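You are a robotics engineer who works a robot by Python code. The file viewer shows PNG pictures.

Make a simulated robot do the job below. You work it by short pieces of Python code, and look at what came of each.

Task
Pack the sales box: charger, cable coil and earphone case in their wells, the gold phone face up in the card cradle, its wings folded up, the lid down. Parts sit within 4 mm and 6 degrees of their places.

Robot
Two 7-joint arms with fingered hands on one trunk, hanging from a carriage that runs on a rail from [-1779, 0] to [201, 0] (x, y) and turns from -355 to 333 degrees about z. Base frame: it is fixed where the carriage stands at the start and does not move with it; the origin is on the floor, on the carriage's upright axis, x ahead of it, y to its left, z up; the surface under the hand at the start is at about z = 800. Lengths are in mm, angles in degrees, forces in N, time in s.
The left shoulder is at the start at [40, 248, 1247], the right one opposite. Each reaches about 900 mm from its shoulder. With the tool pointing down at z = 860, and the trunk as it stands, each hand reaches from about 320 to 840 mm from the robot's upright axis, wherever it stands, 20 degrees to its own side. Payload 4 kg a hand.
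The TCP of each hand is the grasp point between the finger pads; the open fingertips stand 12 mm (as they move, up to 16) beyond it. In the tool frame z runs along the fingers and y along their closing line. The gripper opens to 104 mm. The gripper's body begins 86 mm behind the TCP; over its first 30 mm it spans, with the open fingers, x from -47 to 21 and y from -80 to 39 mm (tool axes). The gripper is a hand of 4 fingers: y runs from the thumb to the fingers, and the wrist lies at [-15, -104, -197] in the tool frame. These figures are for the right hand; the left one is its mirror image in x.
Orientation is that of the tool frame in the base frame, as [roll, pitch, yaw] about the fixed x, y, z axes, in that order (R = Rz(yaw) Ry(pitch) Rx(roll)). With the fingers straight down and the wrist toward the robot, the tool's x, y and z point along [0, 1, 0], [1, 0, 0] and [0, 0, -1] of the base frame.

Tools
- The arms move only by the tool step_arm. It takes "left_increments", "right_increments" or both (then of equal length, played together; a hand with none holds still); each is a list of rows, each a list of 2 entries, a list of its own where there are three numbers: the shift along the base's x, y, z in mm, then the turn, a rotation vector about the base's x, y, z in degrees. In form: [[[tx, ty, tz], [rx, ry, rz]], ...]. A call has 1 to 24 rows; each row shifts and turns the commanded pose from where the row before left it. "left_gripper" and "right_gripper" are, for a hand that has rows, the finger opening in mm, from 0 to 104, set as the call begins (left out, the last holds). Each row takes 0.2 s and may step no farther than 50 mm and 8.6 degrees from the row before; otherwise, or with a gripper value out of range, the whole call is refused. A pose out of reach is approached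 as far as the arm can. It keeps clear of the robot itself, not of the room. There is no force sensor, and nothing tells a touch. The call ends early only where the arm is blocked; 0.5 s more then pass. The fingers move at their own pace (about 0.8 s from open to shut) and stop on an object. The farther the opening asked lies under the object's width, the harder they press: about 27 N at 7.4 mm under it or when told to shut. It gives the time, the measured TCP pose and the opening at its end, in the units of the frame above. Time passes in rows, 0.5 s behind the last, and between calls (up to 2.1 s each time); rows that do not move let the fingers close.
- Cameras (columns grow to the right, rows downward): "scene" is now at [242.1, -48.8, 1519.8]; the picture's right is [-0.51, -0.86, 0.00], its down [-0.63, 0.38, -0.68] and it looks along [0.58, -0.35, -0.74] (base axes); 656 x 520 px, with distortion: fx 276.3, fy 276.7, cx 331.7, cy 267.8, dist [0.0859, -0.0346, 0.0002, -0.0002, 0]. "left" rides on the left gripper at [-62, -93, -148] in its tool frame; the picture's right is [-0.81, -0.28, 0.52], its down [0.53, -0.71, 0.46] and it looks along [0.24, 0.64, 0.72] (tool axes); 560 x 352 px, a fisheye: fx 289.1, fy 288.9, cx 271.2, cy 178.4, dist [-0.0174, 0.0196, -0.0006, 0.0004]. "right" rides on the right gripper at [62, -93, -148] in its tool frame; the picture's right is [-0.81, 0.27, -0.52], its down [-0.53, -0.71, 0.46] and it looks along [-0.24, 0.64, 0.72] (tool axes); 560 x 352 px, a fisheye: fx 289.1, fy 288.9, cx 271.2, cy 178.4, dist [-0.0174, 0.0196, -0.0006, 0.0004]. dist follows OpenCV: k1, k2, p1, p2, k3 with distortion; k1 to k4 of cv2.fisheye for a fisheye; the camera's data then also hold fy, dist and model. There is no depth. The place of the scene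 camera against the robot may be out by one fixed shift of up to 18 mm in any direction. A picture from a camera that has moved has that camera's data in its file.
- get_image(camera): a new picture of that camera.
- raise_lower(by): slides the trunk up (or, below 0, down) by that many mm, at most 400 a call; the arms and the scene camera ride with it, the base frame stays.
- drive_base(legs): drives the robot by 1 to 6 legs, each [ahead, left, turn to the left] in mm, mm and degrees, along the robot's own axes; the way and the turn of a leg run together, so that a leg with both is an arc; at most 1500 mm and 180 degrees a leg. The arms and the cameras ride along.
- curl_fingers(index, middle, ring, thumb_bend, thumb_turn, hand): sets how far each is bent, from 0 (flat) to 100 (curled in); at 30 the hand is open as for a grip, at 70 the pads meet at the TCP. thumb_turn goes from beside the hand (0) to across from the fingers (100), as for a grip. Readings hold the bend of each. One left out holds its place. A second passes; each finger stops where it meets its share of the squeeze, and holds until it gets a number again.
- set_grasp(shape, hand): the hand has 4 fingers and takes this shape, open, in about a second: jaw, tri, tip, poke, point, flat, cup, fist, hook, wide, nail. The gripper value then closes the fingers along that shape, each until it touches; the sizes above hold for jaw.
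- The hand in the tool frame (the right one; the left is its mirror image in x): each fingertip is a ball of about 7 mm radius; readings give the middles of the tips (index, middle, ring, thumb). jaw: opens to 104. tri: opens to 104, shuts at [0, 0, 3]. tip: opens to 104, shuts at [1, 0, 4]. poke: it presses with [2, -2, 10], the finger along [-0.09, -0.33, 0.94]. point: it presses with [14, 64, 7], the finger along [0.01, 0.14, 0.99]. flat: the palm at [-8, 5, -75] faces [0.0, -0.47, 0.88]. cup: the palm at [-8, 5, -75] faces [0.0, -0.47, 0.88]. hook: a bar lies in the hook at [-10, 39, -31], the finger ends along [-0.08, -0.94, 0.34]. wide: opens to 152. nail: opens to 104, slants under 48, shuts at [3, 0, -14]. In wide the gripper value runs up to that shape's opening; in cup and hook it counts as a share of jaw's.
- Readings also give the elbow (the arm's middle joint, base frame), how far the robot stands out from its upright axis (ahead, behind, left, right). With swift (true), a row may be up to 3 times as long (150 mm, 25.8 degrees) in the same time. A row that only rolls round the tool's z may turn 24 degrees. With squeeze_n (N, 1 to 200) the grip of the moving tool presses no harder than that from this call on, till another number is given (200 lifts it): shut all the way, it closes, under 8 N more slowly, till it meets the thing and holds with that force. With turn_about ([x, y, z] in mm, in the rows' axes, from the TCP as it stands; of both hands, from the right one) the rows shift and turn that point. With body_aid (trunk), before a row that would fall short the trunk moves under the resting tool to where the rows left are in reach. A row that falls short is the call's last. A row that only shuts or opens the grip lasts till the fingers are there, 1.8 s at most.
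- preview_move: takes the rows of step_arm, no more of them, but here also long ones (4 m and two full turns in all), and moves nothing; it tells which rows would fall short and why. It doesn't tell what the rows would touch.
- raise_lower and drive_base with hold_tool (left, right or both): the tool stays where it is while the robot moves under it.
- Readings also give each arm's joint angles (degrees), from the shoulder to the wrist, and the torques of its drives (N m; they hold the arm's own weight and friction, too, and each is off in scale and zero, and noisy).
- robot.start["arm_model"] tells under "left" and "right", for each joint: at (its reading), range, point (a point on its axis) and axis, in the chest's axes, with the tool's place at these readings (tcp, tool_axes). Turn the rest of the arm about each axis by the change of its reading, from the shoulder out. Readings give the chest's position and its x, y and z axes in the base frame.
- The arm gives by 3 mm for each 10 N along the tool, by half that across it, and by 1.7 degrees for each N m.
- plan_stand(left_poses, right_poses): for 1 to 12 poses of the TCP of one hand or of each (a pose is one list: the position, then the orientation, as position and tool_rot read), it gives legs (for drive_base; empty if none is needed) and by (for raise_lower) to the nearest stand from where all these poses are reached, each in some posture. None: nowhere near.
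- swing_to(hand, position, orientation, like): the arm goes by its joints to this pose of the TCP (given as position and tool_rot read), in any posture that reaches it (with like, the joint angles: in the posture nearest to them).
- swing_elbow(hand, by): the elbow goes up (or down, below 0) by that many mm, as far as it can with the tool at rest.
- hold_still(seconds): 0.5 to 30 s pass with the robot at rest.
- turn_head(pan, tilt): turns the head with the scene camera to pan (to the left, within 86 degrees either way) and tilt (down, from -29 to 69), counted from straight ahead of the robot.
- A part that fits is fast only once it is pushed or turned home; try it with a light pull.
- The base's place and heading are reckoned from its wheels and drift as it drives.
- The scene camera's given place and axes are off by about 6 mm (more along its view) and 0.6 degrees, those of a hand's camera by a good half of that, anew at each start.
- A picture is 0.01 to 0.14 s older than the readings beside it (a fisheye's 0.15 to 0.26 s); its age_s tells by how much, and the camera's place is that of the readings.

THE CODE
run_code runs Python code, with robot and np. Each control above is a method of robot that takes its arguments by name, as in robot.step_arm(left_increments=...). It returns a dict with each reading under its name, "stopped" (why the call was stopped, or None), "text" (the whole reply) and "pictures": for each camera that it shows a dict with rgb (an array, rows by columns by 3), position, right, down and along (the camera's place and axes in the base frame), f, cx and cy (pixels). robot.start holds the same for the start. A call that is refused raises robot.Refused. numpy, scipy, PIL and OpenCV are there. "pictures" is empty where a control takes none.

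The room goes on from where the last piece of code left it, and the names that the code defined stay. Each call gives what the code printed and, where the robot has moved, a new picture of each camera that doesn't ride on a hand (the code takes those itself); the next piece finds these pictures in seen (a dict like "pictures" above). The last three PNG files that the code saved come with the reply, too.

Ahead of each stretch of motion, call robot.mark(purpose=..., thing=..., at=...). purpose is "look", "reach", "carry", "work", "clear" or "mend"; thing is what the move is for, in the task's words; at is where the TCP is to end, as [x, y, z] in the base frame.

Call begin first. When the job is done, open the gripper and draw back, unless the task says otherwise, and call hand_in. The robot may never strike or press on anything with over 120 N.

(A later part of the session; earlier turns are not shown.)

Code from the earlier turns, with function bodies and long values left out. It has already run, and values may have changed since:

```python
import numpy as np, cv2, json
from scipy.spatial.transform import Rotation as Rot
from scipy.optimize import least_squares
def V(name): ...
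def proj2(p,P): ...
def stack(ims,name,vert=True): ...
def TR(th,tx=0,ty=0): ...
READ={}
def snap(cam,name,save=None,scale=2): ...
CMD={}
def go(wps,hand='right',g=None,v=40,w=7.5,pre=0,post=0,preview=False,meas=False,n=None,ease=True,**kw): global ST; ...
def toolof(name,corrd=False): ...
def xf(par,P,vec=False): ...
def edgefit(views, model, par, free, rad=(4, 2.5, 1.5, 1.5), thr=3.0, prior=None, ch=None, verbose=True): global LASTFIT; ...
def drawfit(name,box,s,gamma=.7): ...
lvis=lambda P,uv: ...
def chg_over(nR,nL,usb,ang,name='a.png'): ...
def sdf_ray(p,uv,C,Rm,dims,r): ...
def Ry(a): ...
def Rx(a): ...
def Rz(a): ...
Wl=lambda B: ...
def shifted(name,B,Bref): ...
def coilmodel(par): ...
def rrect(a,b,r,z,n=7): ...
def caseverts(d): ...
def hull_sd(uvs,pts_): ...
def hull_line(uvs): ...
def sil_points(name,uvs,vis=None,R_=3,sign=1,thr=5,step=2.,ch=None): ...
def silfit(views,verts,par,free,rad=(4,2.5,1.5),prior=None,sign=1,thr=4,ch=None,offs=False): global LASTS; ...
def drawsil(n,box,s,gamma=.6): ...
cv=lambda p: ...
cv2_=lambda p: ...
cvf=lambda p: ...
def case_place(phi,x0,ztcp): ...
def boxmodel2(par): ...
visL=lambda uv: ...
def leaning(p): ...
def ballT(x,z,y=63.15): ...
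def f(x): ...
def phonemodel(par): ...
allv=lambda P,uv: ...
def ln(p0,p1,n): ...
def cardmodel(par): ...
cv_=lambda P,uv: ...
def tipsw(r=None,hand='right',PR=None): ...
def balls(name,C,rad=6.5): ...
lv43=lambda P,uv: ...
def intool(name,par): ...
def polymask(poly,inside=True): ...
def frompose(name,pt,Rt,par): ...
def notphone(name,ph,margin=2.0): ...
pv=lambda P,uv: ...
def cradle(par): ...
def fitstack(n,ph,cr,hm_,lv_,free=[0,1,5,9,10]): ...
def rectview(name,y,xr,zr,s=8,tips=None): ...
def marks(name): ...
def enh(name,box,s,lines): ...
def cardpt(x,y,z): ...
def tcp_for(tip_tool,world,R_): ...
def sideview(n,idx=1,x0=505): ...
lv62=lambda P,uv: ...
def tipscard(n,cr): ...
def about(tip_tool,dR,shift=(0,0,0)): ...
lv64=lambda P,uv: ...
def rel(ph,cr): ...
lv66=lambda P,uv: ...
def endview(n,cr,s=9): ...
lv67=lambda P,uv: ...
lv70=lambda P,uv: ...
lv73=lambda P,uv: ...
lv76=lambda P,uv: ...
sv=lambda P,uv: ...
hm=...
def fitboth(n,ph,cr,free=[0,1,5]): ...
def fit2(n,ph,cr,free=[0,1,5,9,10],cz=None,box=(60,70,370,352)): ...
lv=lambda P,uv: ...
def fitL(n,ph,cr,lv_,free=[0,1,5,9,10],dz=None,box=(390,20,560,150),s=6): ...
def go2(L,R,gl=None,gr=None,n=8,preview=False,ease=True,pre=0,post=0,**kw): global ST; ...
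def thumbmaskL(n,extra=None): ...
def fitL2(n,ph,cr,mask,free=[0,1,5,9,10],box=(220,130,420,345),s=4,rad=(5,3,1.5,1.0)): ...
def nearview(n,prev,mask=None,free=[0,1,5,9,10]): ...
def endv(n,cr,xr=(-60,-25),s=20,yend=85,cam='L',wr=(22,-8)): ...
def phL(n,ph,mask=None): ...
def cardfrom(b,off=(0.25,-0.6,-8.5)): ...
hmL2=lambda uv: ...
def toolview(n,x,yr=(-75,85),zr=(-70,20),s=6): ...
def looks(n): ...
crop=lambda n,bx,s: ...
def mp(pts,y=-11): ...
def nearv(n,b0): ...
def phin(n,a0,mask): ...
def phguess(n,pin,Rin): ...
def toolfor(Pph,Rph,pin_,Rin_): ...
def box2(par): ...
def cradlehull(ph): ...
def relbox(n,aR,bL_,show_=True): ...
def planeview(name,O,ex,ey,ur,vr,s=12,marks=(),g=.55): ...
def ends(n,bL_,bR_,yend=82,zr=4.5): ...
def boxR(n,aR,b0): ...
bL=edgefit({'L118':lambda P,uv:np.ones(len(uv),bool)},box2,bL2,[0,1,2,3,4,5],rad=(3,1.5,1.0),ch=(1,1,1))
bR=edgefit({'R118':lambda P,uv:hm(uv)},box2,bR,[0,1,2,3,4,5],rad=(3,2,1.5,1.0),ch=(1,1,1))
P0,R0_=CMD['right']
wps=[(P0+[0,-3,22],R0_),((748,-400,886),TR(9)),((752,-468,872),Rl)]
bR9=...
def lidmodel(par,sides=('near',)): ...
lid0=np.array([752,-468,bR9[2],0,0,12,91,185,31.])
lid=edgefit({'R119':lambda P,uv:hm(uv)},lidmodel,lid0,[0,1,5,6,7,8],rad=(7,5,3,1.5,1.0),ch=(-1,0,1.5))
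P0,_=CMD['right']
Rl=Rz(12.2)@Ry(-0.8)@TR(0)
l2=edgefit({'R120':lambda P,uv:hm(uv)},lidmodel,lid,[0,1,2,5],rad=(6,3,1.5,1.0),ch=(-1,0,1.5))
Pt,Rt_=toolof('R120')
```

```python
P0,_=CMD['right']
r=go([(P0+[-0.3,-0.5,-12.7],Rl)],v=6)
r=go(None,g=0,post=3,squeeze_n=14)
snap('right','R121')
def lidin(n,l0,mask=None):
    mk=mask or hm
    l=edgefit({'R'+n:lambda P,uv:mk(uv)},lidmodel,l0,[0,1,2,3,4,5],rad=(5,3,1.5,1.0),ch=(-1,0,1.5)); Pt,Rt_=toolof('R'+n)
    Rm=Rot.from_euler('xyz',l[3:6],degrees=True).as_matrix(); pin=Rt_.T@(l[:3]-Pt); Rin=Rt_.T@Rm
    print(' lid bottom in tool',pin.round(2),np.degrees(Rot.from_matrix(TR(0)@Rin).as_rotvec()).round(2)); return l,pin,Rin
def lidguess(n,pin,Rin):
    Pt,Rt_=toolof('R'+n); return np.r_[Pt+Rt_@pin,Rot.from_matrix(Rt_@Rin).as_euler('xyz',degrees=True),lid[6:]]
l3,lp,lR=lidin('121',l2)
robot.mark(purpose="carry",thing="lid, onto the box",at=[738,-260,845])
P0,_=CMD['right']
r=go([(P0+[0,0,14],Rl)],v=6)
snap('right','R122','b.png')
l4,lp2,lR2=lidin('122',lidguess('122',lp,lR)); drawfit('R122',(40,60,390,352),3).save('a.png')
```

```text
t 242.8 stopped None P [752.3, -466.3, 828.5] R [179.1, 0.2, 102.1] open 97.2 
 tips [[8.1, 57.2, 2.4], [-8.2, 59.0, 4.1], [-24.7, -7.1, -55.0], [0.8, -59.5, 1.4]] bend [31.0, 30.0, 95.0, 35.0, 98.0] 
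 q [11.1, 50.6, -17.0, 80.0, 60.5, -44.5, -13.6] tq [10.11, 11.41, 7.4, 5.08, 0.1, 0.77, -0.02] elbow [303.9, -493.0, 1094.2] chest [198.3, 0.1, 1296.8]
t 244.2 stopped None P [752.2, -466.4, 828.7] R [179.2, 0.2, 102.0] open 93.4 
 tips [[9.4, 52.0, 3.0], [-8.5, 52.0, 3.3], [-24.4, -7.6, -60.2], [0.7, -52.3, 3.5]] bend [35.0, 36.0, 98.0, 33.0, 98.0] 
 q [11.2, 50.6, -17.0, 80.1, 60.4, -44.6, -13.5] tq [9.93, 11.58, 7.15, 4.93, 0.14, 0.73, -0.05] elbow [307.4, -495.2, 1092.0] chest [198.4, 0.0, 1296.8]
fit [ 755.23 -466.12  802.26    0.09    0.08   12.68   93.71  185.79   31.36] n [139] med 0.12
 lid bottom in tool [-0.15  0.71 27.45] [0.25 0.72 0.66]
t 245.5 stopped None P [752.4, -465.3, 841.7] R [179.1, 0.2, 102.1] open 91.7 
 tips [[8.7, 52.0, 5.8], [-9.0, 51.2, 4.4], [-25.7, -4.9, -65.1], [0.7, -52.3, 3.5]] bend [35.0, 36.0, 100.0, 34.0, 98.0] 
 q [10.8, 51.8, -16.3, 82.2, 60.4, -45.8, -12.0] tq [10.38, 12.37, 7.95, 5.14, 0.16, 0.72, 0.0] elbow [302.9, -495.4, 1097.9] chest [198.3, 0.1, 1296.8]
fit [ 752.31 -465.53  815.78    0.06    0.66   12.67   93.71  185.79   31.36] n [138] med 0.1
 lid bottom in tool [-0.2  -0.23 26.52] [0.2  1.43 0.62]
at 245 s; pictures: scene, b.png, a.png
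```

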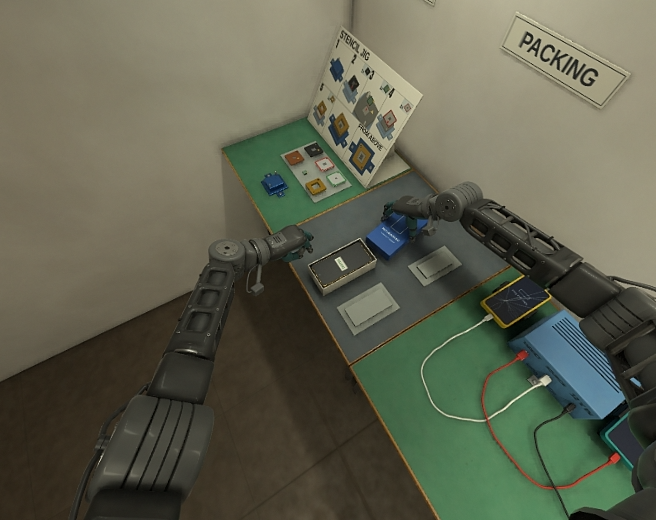

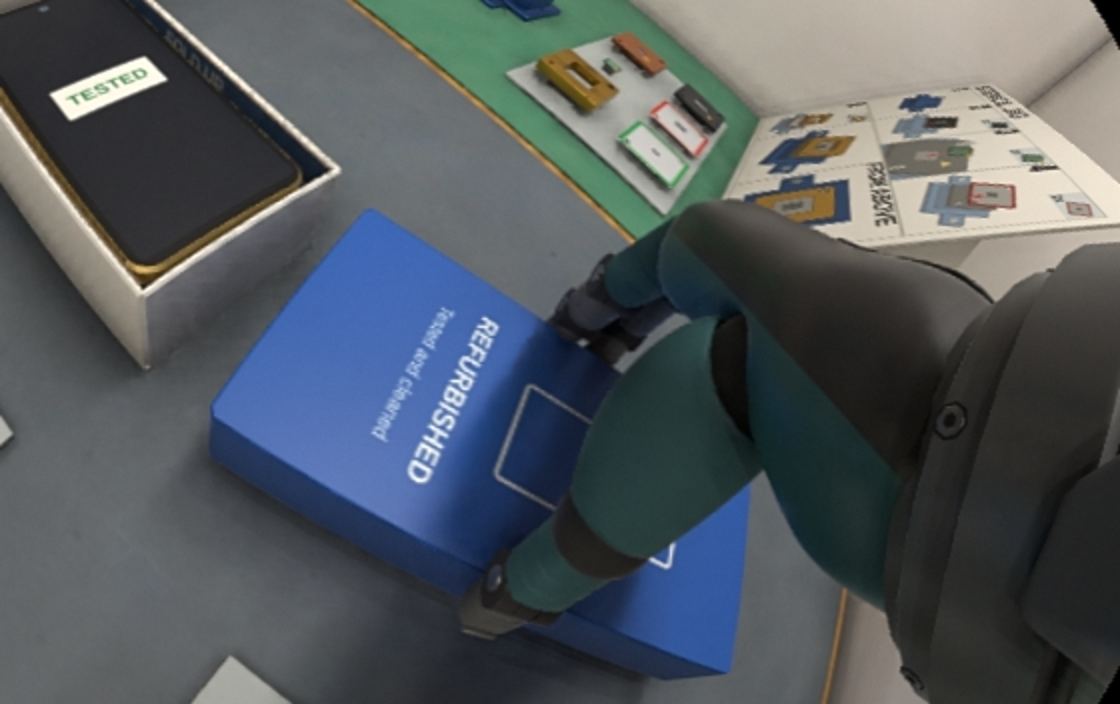

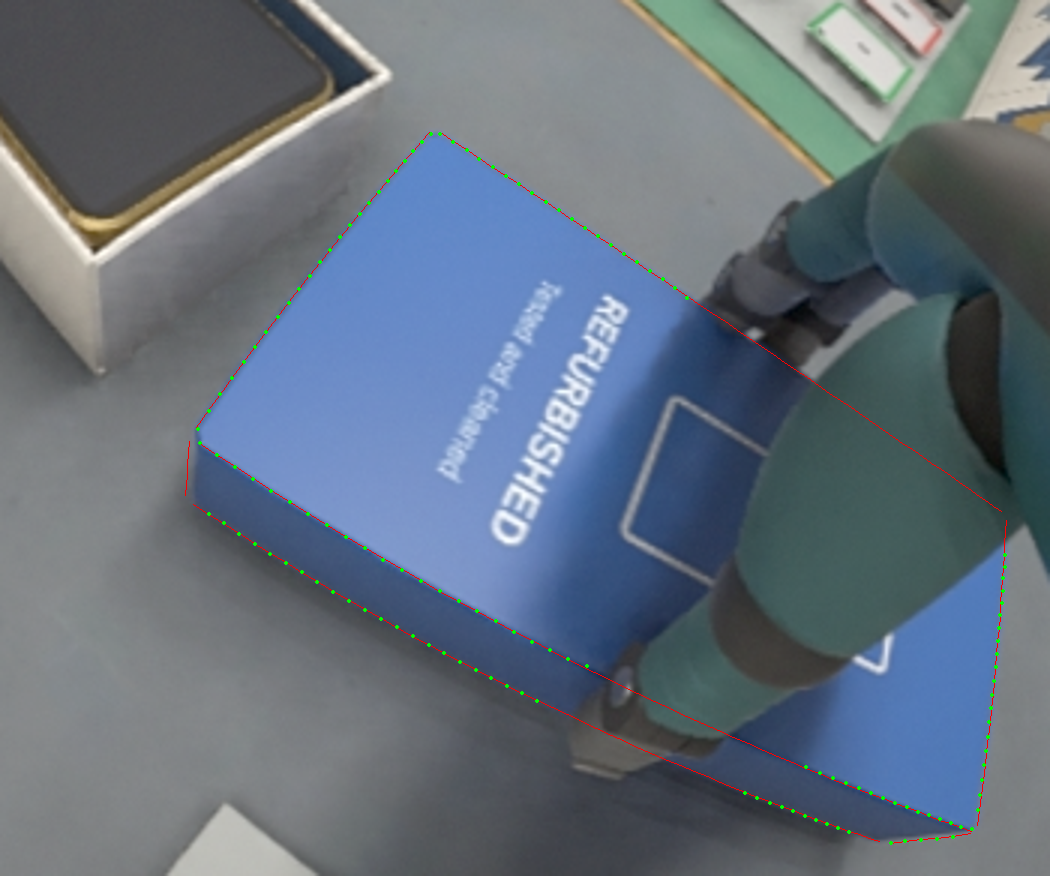

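```python
P0,R0_=CMD['right']
Ph,Rh=toolfor((737.2,-258.8,847+6.5),Rz(0.42),lp2,lR2); print(Ph)
Rmid=(Rot.from_matrix(R0_)*Rot.from_rotvec(0.25*(Rot.from_matrix(R0_).inv()*Rot.from_matrix(Rh)).as_rotvec())).as_matrix()
wps=[(P0+[0,2,38],R0_),((750,-440,890),Rmid),((738,-275,889),Rh),(Ph,Rh)]
go(wps,v=22,w=3,preview=True)
r=go(wps,v=22,w=3)
snap('right','R123','b.png'); snap('left','L123','a.png')
l5,lp3,lR3=lidin('123',lidguess('123',lp2,lR2))
```

```text
[ 736.77 -258.51  880.01]
13 every row is in reach
right fingertips at the last pose, as now bent (base frame): [[788.0, -251.0, 878.0], [787.0, -269.0, 879.0], [729.0, -284.0, 946.0], [684.0, -260.0, 876.0]]
t 248.5 stopped None P [733.8, -259.9, 881.2] R [178.4, 0.6, 89.7] open 94.2 
 tips [[9.3, 50.6, 5.7], [-9.0, 51.7, 5.7], [-24.8, -3.5, -65.4], [0.5, -53.3, 2.9]] bend [35.0, 36.0, 100.0, 32.0, 98.0] 
 q [10.7, 37.2, -24.7, 108.3, 18.0, -67.0, 33.2] tq [9.14, 5.93, 6.54, 7.39, -0.24, 0.76, 0.01] elbow [310.8, -433.5, 1038.7] chest [198.3, 0.1, 1296.8]
fit [ 736.75 -258.89  852.17    0.13   -2.48   -0.06   93.71  185.79   31.36] n [126] med 0.15
 lid bottom in tool [ 0.64  1.37 28.99] [ 0.76 -0.94  0.23]
at 249 s; pictures: scene, b.png, a.png
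```

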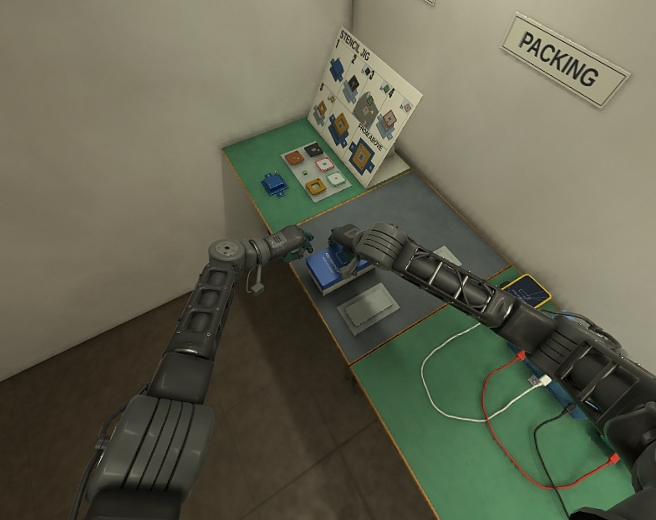

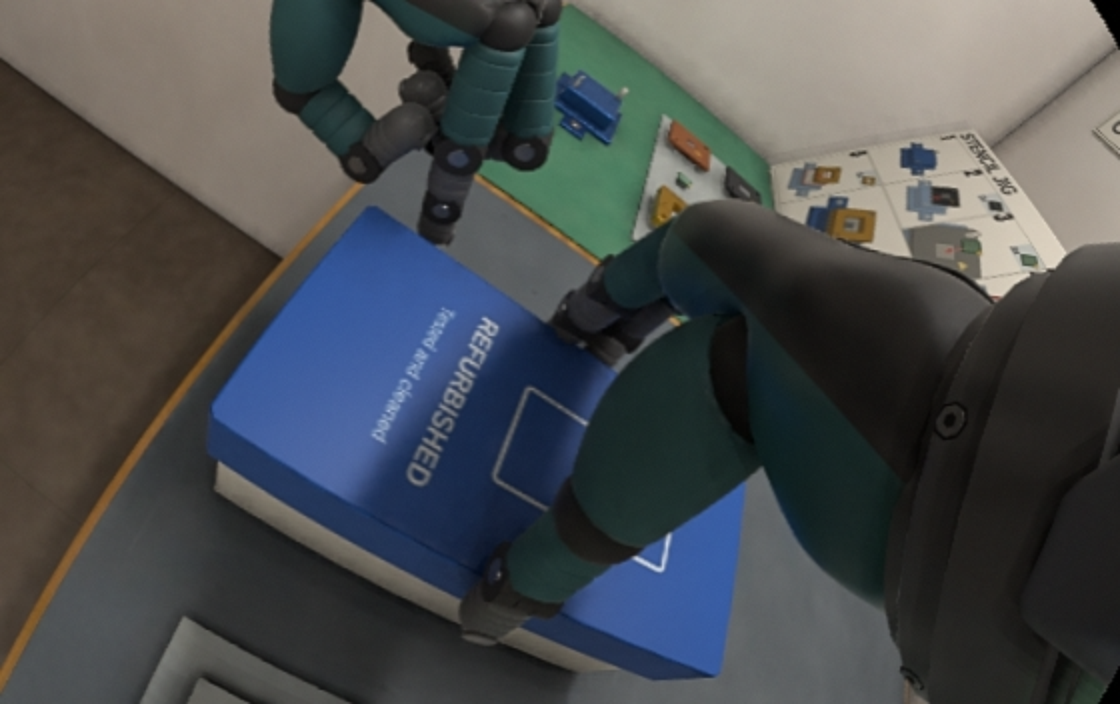

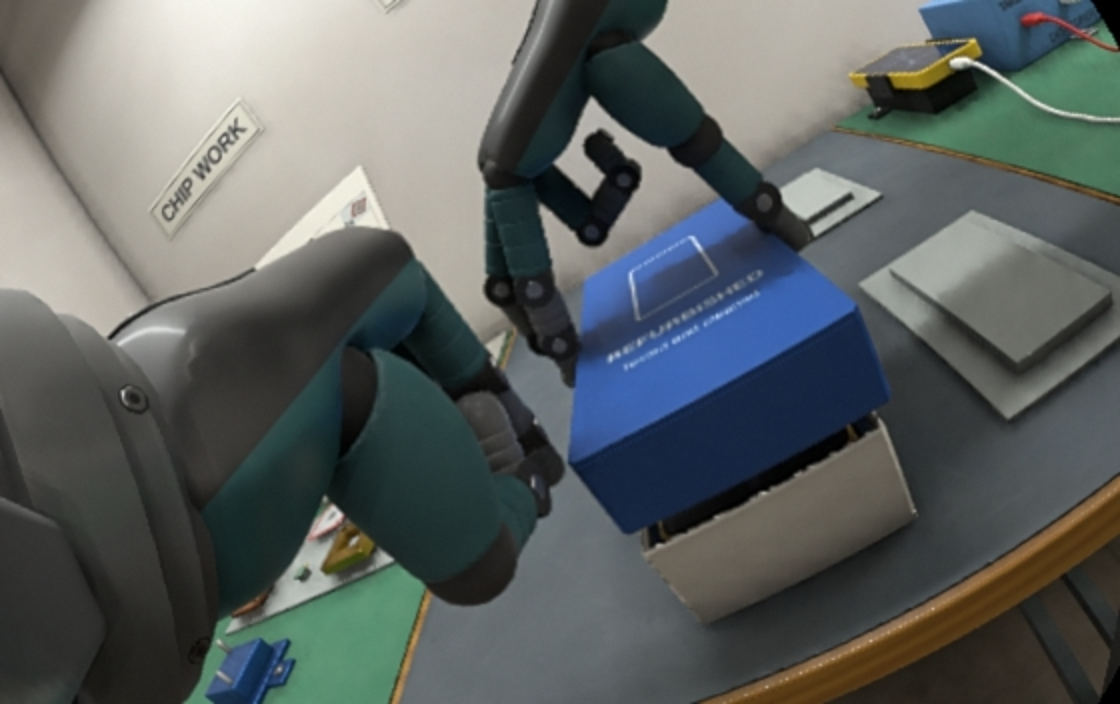

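```python
l5,lp3,lR3=lidin('123',l5); f1=drawfit('R123',(80,80,390,352),3)
def lidL(par):
    w,l,h=par[6:9]; a,b=w/2,l/2; e=2
    c=[np.array(p,float) for p in ((-a,-b,h),(a,-b,h),(a,b,h),(-a,b,h))]; dz=np.array([0,0,-h])
    def l2_(p,q,k): d=(q-p)/np.linalg.norm(q-p); return ln(p+e*d,q-e*d,k)
    M=[l2_(c[0],c[1],24),l2_(c[1],c[2],50),l2_(c[2],c[3],24),l2_(c[3],c[0],50),l2_(c[2]+dz,c[3]+dz,24),l2_(c[2],c[2]+dz,10),l2_(c[3]+dz,c[3],10)]
    return [(xf(par,p),xf(par,-t,True),'e') for p,t in M]
g=l5.copy(); g[1]-=2.5; g[2]-=1.5
lL=edgefit({'L123':lambda P,uv:~((uv[:,0]>365)&(uv[:,1]<128))&~((uv[:,0]<293)&(uv[:,1]<196)&(uv[:,1]>165))},lidL,g,[0,1,2,3,4,5],rad=(6,4,2,1.0),ch=(-1,0,1.5)); f2=drawfit('L123',(270,85,470,320),3)
stack([f1,f2],'a.png',False)
Rb=Rz(bL[5]); O=bL[:3]+[0,0,45.5]
planeview('L123',O+Rb@[0,90,0],Rb[:,0],np.array([0,0,1.]),(-56,56),(42,-15),12,(-43.2,43.2)).save('b.png')
print('L rel',((lL[:3]-O)@Rb).round(1),(lL[3:6]-[0,0,bL[5]]).round(2))
```

```text
fit [ 736.74 -258.89  852.17    0.14   -2.47   -0.06   93.71  185.79   31.36] n [126] med 0.14
 lid bottom in tool [ 0.64  1.36 28.98] [ 0.77 -0.93  0.23]
fit [ 735.58 -260.23  853.5    -0.6    -1.23   -0.99   93.71  185.79   31.36] n [75] med 0.09
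L rel [-2.   1.   8.1] [-0.6  -1.23 -1.41]
at 249 s; pictures: a.png, b.png
```

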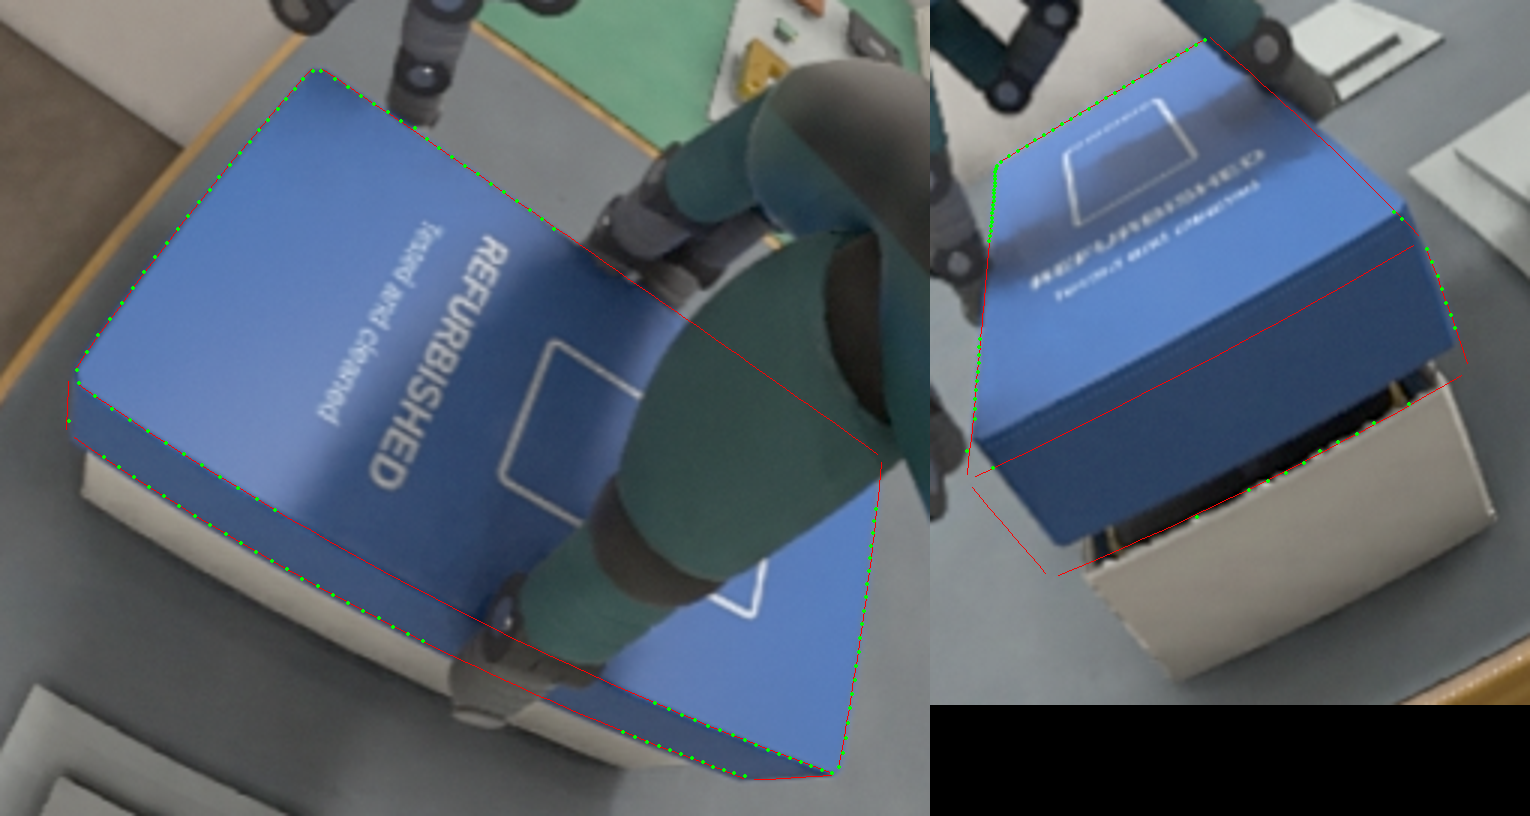

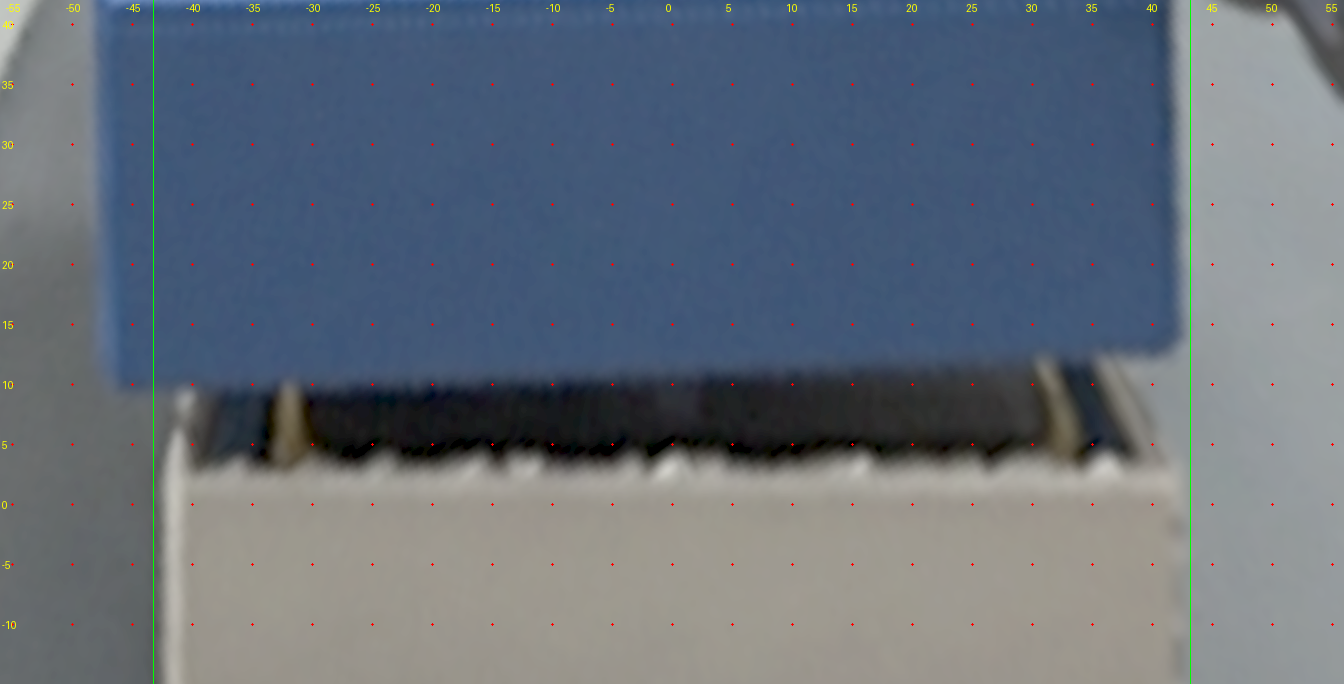

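```python
def l2_(p,q,k,e=1.5):
    p=np.array(p,float);q=np.array(q,float); d=(q-p)/np.linalg.norm(q-p); return ln(p+e*d,q-e*d,k)
def boxoutR(par):
    a,b=par[6]/2,par[7]/2
    M=[l2_((-a,b,0),(-a,-b,0),60),l2_((-a,b,par[8]),(-a,b,0),10),l2_((-a,-b,0),(-a,-b,par[8]),10)]
    return [(xf(par,p),xf(par,-t,True),'-') for p,t in M]
# outer size of the box from the picture where the rim was fitted
p0=np.r_[bR[:3],bR[3:6],86.4,176.4,40]
bo=edgefit({'R118':lambda P,uv:hm(uv)},boxoutR,p0,[6,7],rad=(3,2,1.0),ch=(1,1,0)); f1=drawfit('R118',(80,190,370,352),4)
p0=np.r_[735.5,-259.5,801.5,bR[3:6],bo[6:8],24]
bo2=edgefit({'R123':lambda P,uv:hm(uv)},boxoutR,p0,[0,1,2,5],rad=(5,3,2,1.0),ch=(1,1,0)); f2=drawfit('R123',(80,190,370,352),4)
stack([f1,f2],'a.png',True); print(bR,V('R123')['position'],V('L123')['position'],V('L118')['position'])
```

```text
fit [ 736.97 -259.76  802.02   -0.45    0.32    0.14   86.5   176.5    40.  ] n [64] med 0.1
fit [ 737.92 -257.88  797.84   -0.45    0.32    0.18   86.5   176.5    24.  ] n [62] med 0.1
[ 736.97 -259.76  802.02   -0.45    0.32    0.14] [ 634.56 -194.63 1025.8 ] [719.2  -38.75 965.11] [719.2  -38.75 965.01]
at 249 s; pictures: a.png
```

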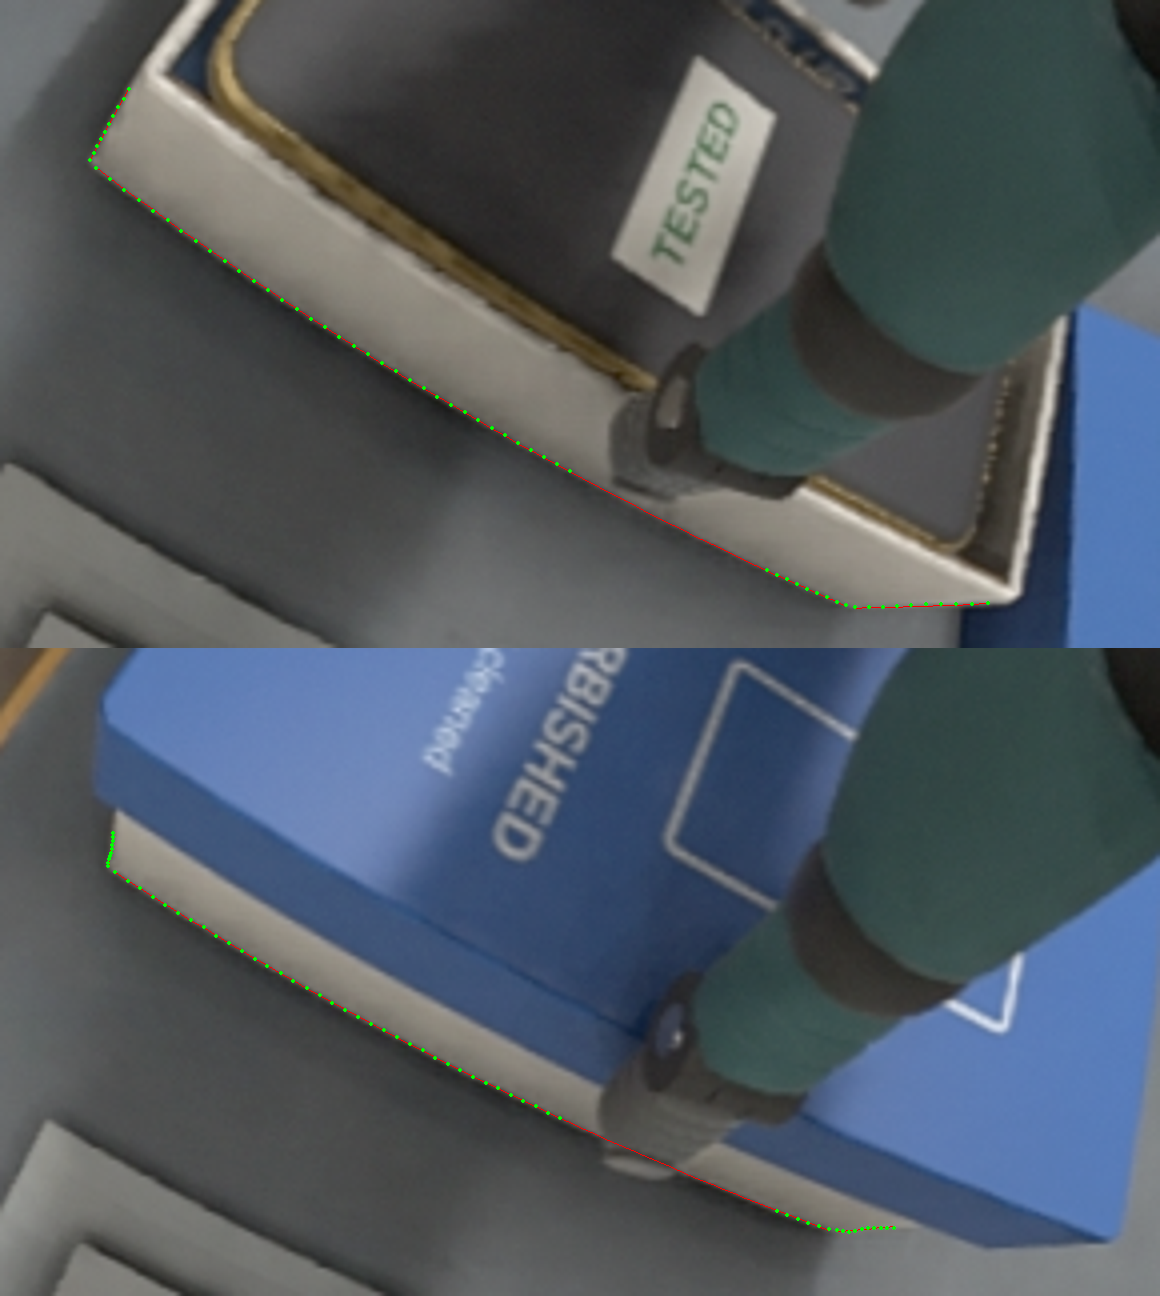

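```python
def collect():
    data,M=LASTFIT; return data[0][1:],
def jointlid(n,lR0,lL0,dims=None,verbose=True):
    # edge points
    lRf=edgefit({'R'+n:lambda P,uv:hm(uv)},lidmodel,lR0,[0,1,2,3,4,5],rad=(4,2,1.0),ch=(-1,0,1.5),verbose=False); dR=LASTFIT[0][0][1:]
    top=(lRf[2]-801.5)*0.45 if lRf[2]>825 else 4
    bo=edgefit({'R'+n:lambda P,uv:hm(uv)},boxoutR,np.r_[737,-258.5,800.5,0,0,0.4,86.5,176.5,top],[0,1,2,5],rad=(5,3,2,1.0),ch=(1,1,0),verbose=False,prior=[3,3,3,1]); dB=LASTFIT[0][0][1:]
    T=proj2(V('L'+n),tipsw(READ['L'+n]))
    mk=lambda P,uv:(np.linalg.norm(uv-T[3]-[-6,-6],axis=1)>20)&(np.linalg.norm(uv-T[0]-[-3,-8],axis=1)>20)
    lLf=edgefit({'L'+n:mk},lidL,lL0,[0,1,2,3,4,5,6],rad=(5,3,2,1.0),ch=(-1,0,1.5),verbose=False); dL=LASTFIT[0][0][1:]; fL=drawfit('L'+n,(270,85,470,320),3)
    cR,cL=V('R'+n),V('L'+n); RbL=Rot.from_euler('xyz',[0,0,bL[5]],degrees=True).as_matrix()
    def f(x):
        par=np.r_[x[:6],dims if dims is not None else x[6:9]]
        RbR=Rot.from_euler('xyz',x[12:15],degrees=True).as_matrix()
        PR_=np.concatenate([m[0] for m in lidmodel(par)])@RbR.T+x[9:12]; PL_=np.concatenate([m[0] for m in lidL(par)])@RbL.T+bL[:3]
        PB=np.concatenate([m[0] for m in boxoutR(np.r_[0,0,0,0,0,0,86.5,176.5,top])])@RbR.T+x[9:12]
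        return np.r_[((proj2(cR,PR_[dR[0]])-dR[1])*dR[2]).sum(1),((proj2(cR,PB[dB[0]])-dB[1])*dB[2]).sum(1),((proj2(cL,PL_[dL[0]])-dL[1])*dL[2]).sum(1),(x[9:12]-[737,-259,801.5])/4,(x[12:15]-[0,0,0.42])/0.4,(x[6:9]-[92,183,31])/20]
    x0=np.r_[lLf[:3]-bL[:3],lLf[3:6],92,183,31,737,-259,801,0,0,0.4]
    s=least_squares(f,x0,loss='cauchy',f_scale=.4); x=s.x
    print('lid in box',x[:2].round(2),'bottom over rim',round(x[2]-45.5,2),'rot',x[3:6].round(2),'dims',x[6:9].round(1),'boxR',x[9:].round(2),'med',np.median(np.abs(s.fun)).round(2),[len(d[0]) for d in (dR,dB,dL)])
    fL.save('a.png'); return x,lRf,lLf
g=np.r_[bL[0]-2.3,bL[1]-3,bL[2]+45.5+9,0.1,-2.2,0,92,183,31]
x,lRf,lLf=jointlid('123',l5,g)
```

```text
lid in box [-2.53  0.33] bottom over rim 10.46 rot [ 1.   -1.8  -0.02] dims [ 90.1 182.6  31.6] boxR [ 737.76 -257.85  799.68    0.2    -1.26    0.31] med 0.13 [126, 62, 146]
at 249 s; pictures: a.png
```

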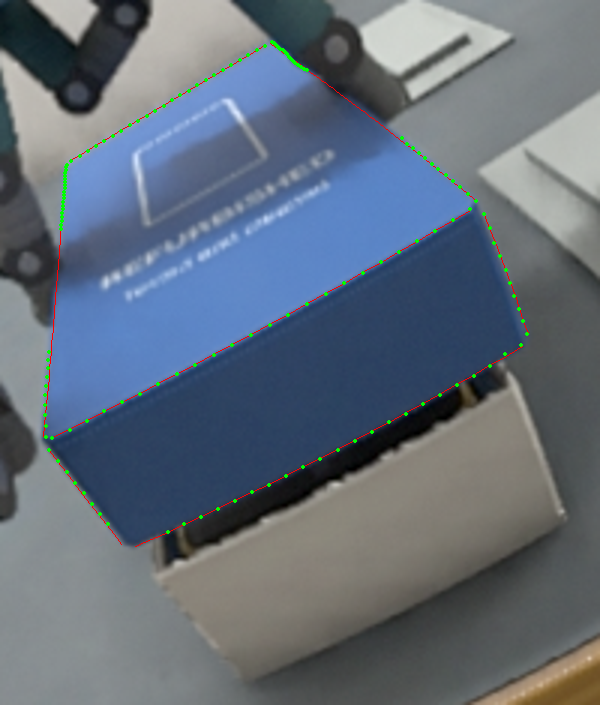

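```python
Pn,Rn_=about((0.6,1.4,28),Rx(-0.7)@Ry(2.0),[2.5,-0.3,-7.5])
r=go([(Pn,Rn_)],v=3.5,w=1)
snap('right','R124'); snap('left','L124')
l6,lp4,lR4=lidin('124',lidguess('124',lp3,lR3))
g=np.r_[bL[0],bL[1],bL[2]+45.5+3,0.1,0,0.3,91,182.6,31.6]
x,lRf,lLf=jointlid('124',l6,g)
Rb=Rz(bL[5]); O=bL[:3]+[0,0,45.5]
planeview('L124',O+Rb@[0,90,0],Rb[:,0],np.array([0,0,1.]),(-56,56),(42,-15),12,(-43.2,43.2)).save('b.png')
```

```text
t 249.6 stopped None P [740.1, -259.9, 873.7] R [-179.4, 0.8, 89.7] open 94.2 
 tips [[9.3, 50.6, 5.7], [-9.0, 51.7, 5.7], [-24.8, -3.5, -65.4], [0.5, -53.3, 2.9]] bend [35.0, 36.0, 100.0, 32.0, 98.0] 
 q [12.8, 36.1, -25.7, 105.5, 19.2, -68.3, 31.9] tq [10.52, 5.1, 6.13, 6.93, -0.26, 0.6, 0.0] elbow [321.2, -428.7, 1037.9] chest [198.4, 0.1, 1296.8]
fit [ 740.83 -260.59  844.2    -0.13   -0.11   -0.08   93.71  185.79   31.36] n [124] med 0.12
 lid bottom in tool [ 0.64  1.42 29.08] [ 0.73 -0.92  0.21]
lid in box [-0.11  1.95] bottom over rim 2.47 rot [ 0.72 -0.24 -0.07] dims [ 90.5 182.4  31. ] boxR [ 738.13 -261.1   800.43    0.19    0.06    0.33] med 0.14 [124, 63, 132]
at 250 s; pictures: scene, a.png, b.png
```

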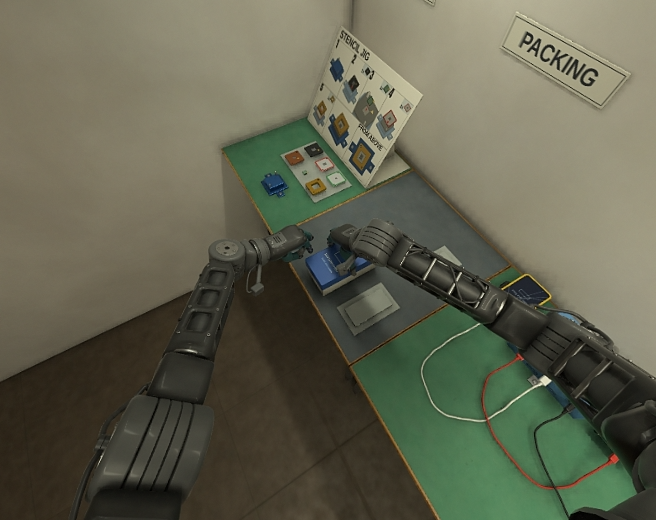

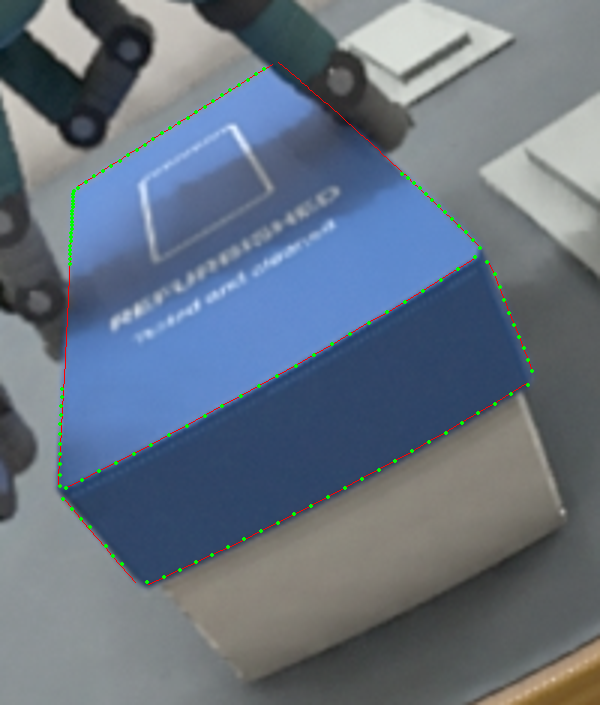

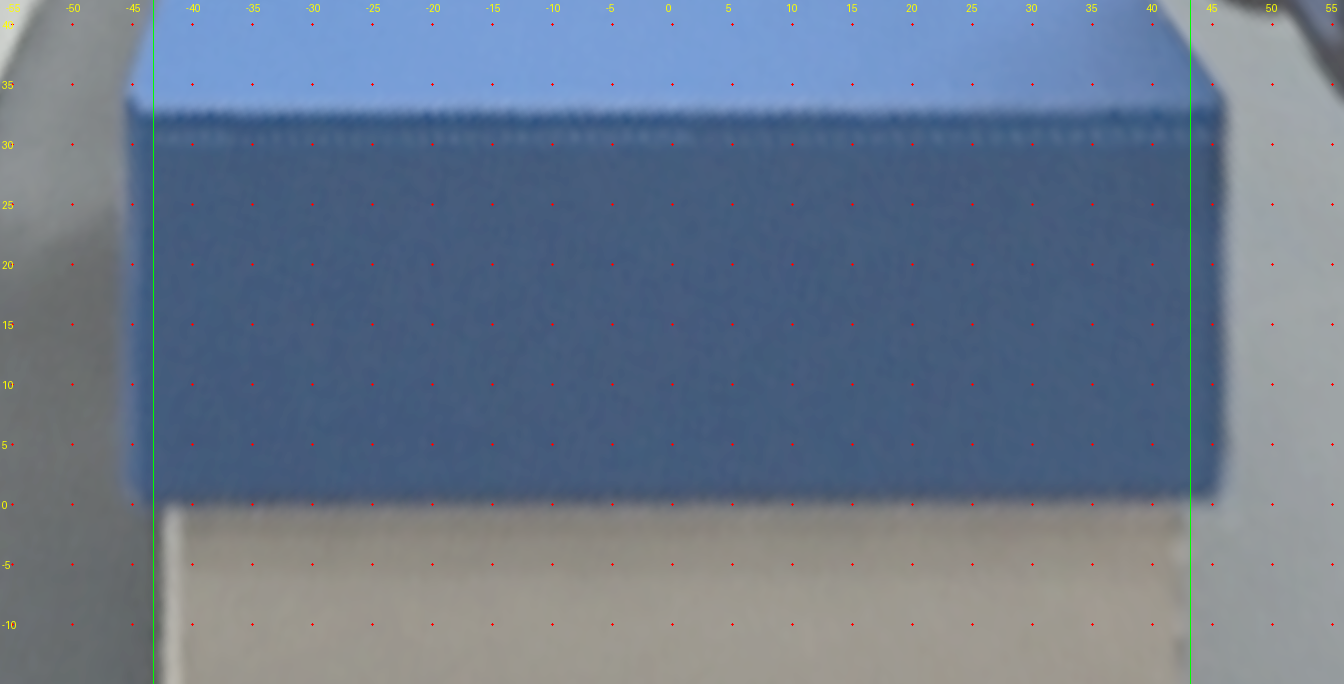

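```python
def endsR(n,zl=47.5):
    bo=edgefit({'R'+n:lambda P,uv:hm(uv)},boxoutR,np.r_[738,-260.5,800.5,0,0,0.4,86.5,176.5,20],[0,1,2],rad=(5,3,2,1.0),ch=(1,1,0),prior=[3,3,3])
    Rb=Rz(bo[5]); O=bo[:3]
    i1=planeview('R'+n,O+[0,0,zl],Rb[:,1],Rb[:,0],(75,105),(-25,-60),18,(88.25,)); i2=planeview('R'+n,O+[0,0,zl],Rb[:,1],Rb[:,0],(-105,-65),(-25,-60),18,(-88.25,))
    i3=planeview('R'+n,O,Rb[:,1],Rb[:,0],(75,105),(-25,-60),18,(88.25,))
    stack([i2,i1,i3],'a.png',False); return bo
bo=endsR('124')
l_=edgefit({'R124':lambda P,uv:hm(uv)},lidmodel,np.r_[l6[:6],91.5,181.5,31],[0,1,2,3,4,5,7,8],rad=(3,1.5,1.0),ch=(-1,0,1.5)); print((l_[:3]-bo[:3])@Rz(0.4))
```

```text
fit [ 738.17 -261.08  800.33    0.      0.      0.4    86.5   176.5    20.  ] n [63] med 0.1
fit [ 737.4  -258.27  852.18   -0.22    0.71   -0.1    91.5   179.19   28.38] n [127] med 0.1
[-0.74  2.81 51.85]
at 250 s; pictures: a.png
```

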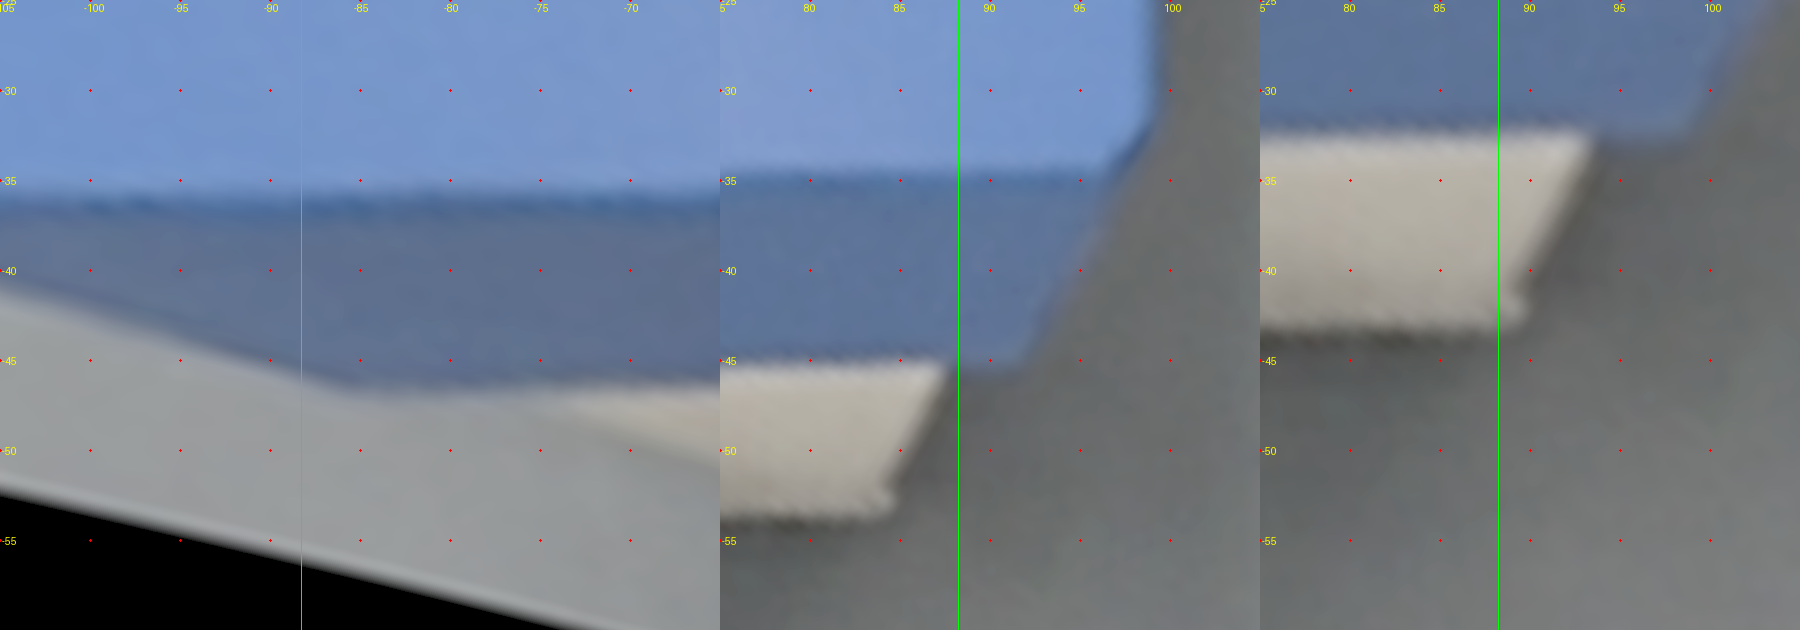

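```python
Pn,Rn_=about((0.6,1.4,28),Rz(0.2)@Rx(-0.4),[-0.1,-1.8,-1.2])
r=go([(Pn,Rn_)],v=1.5,w=1); rb=r
snap('right','R125'); snap('left','L125')
l7,lp5,lR5=lidin('125',lidguess('125',lp4,lR4))
x,lRf,lLf=jointlid('125',l7,np.r_[bL[0],bL[1],bL[2]+45.5+1.5,0.1,0,0.3,91,182.6,31.6])
planeview('L125',O+Rb@[0,90,0],Rb[:,0],np.array([0,0,1.]),(-56,56),(42,-15),12,(-43.2,43.2)).save('b.png')
bo=endsR('125',47)
```

```text
t 250.3 stopped None P [737.6, -261.5, 872.6] R [-179.6, 1.4, 89.9] open 94.1 
 tips [[9.3, 50.6, 5.7], [-9.0, 51.7, 5.7], [-24.8, -3.5, -65.4], [-0.5, -54.1, 2.3]] bend [36.0, 36.0, 100.0, 32.0, 98.0] 
 q [12.6, 36.1, -25.9, 105.6, 18.3, -68.3, 32.0] tq [10.08, 5.18, 6.35, 6.98, -0.36, 0.77, 0.04] elbow [319.8, -426.1, 1038.4] chest [198.3, 0.2, 1296.8]
fit [ 739.78 -262.02  843.44   -0.56   -0.46    0.07   93.71  185.79   31.36] n [127] med 0.11
 lid bottom in tool [ 0.74  1.41 29.05] [ 1.06 -0.95  0.31]
lid in box [ 0.24 -0.94] bottom over rim -0.99 rot [ 0.63  0.22 -0.03] dims [ 91.4 184.4  31.1] boxR [ 738.1  -260.49  801.59   -0.02   -0.67    0.43] med 0.15 [127, 62, 126]
fit [ 738.17 -260.47  800.57    0.      0.      0.4    86.5   176.5    20.  ] n [63] med 0.1
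at 250 s; pictures: scene, b.png, a.png
```

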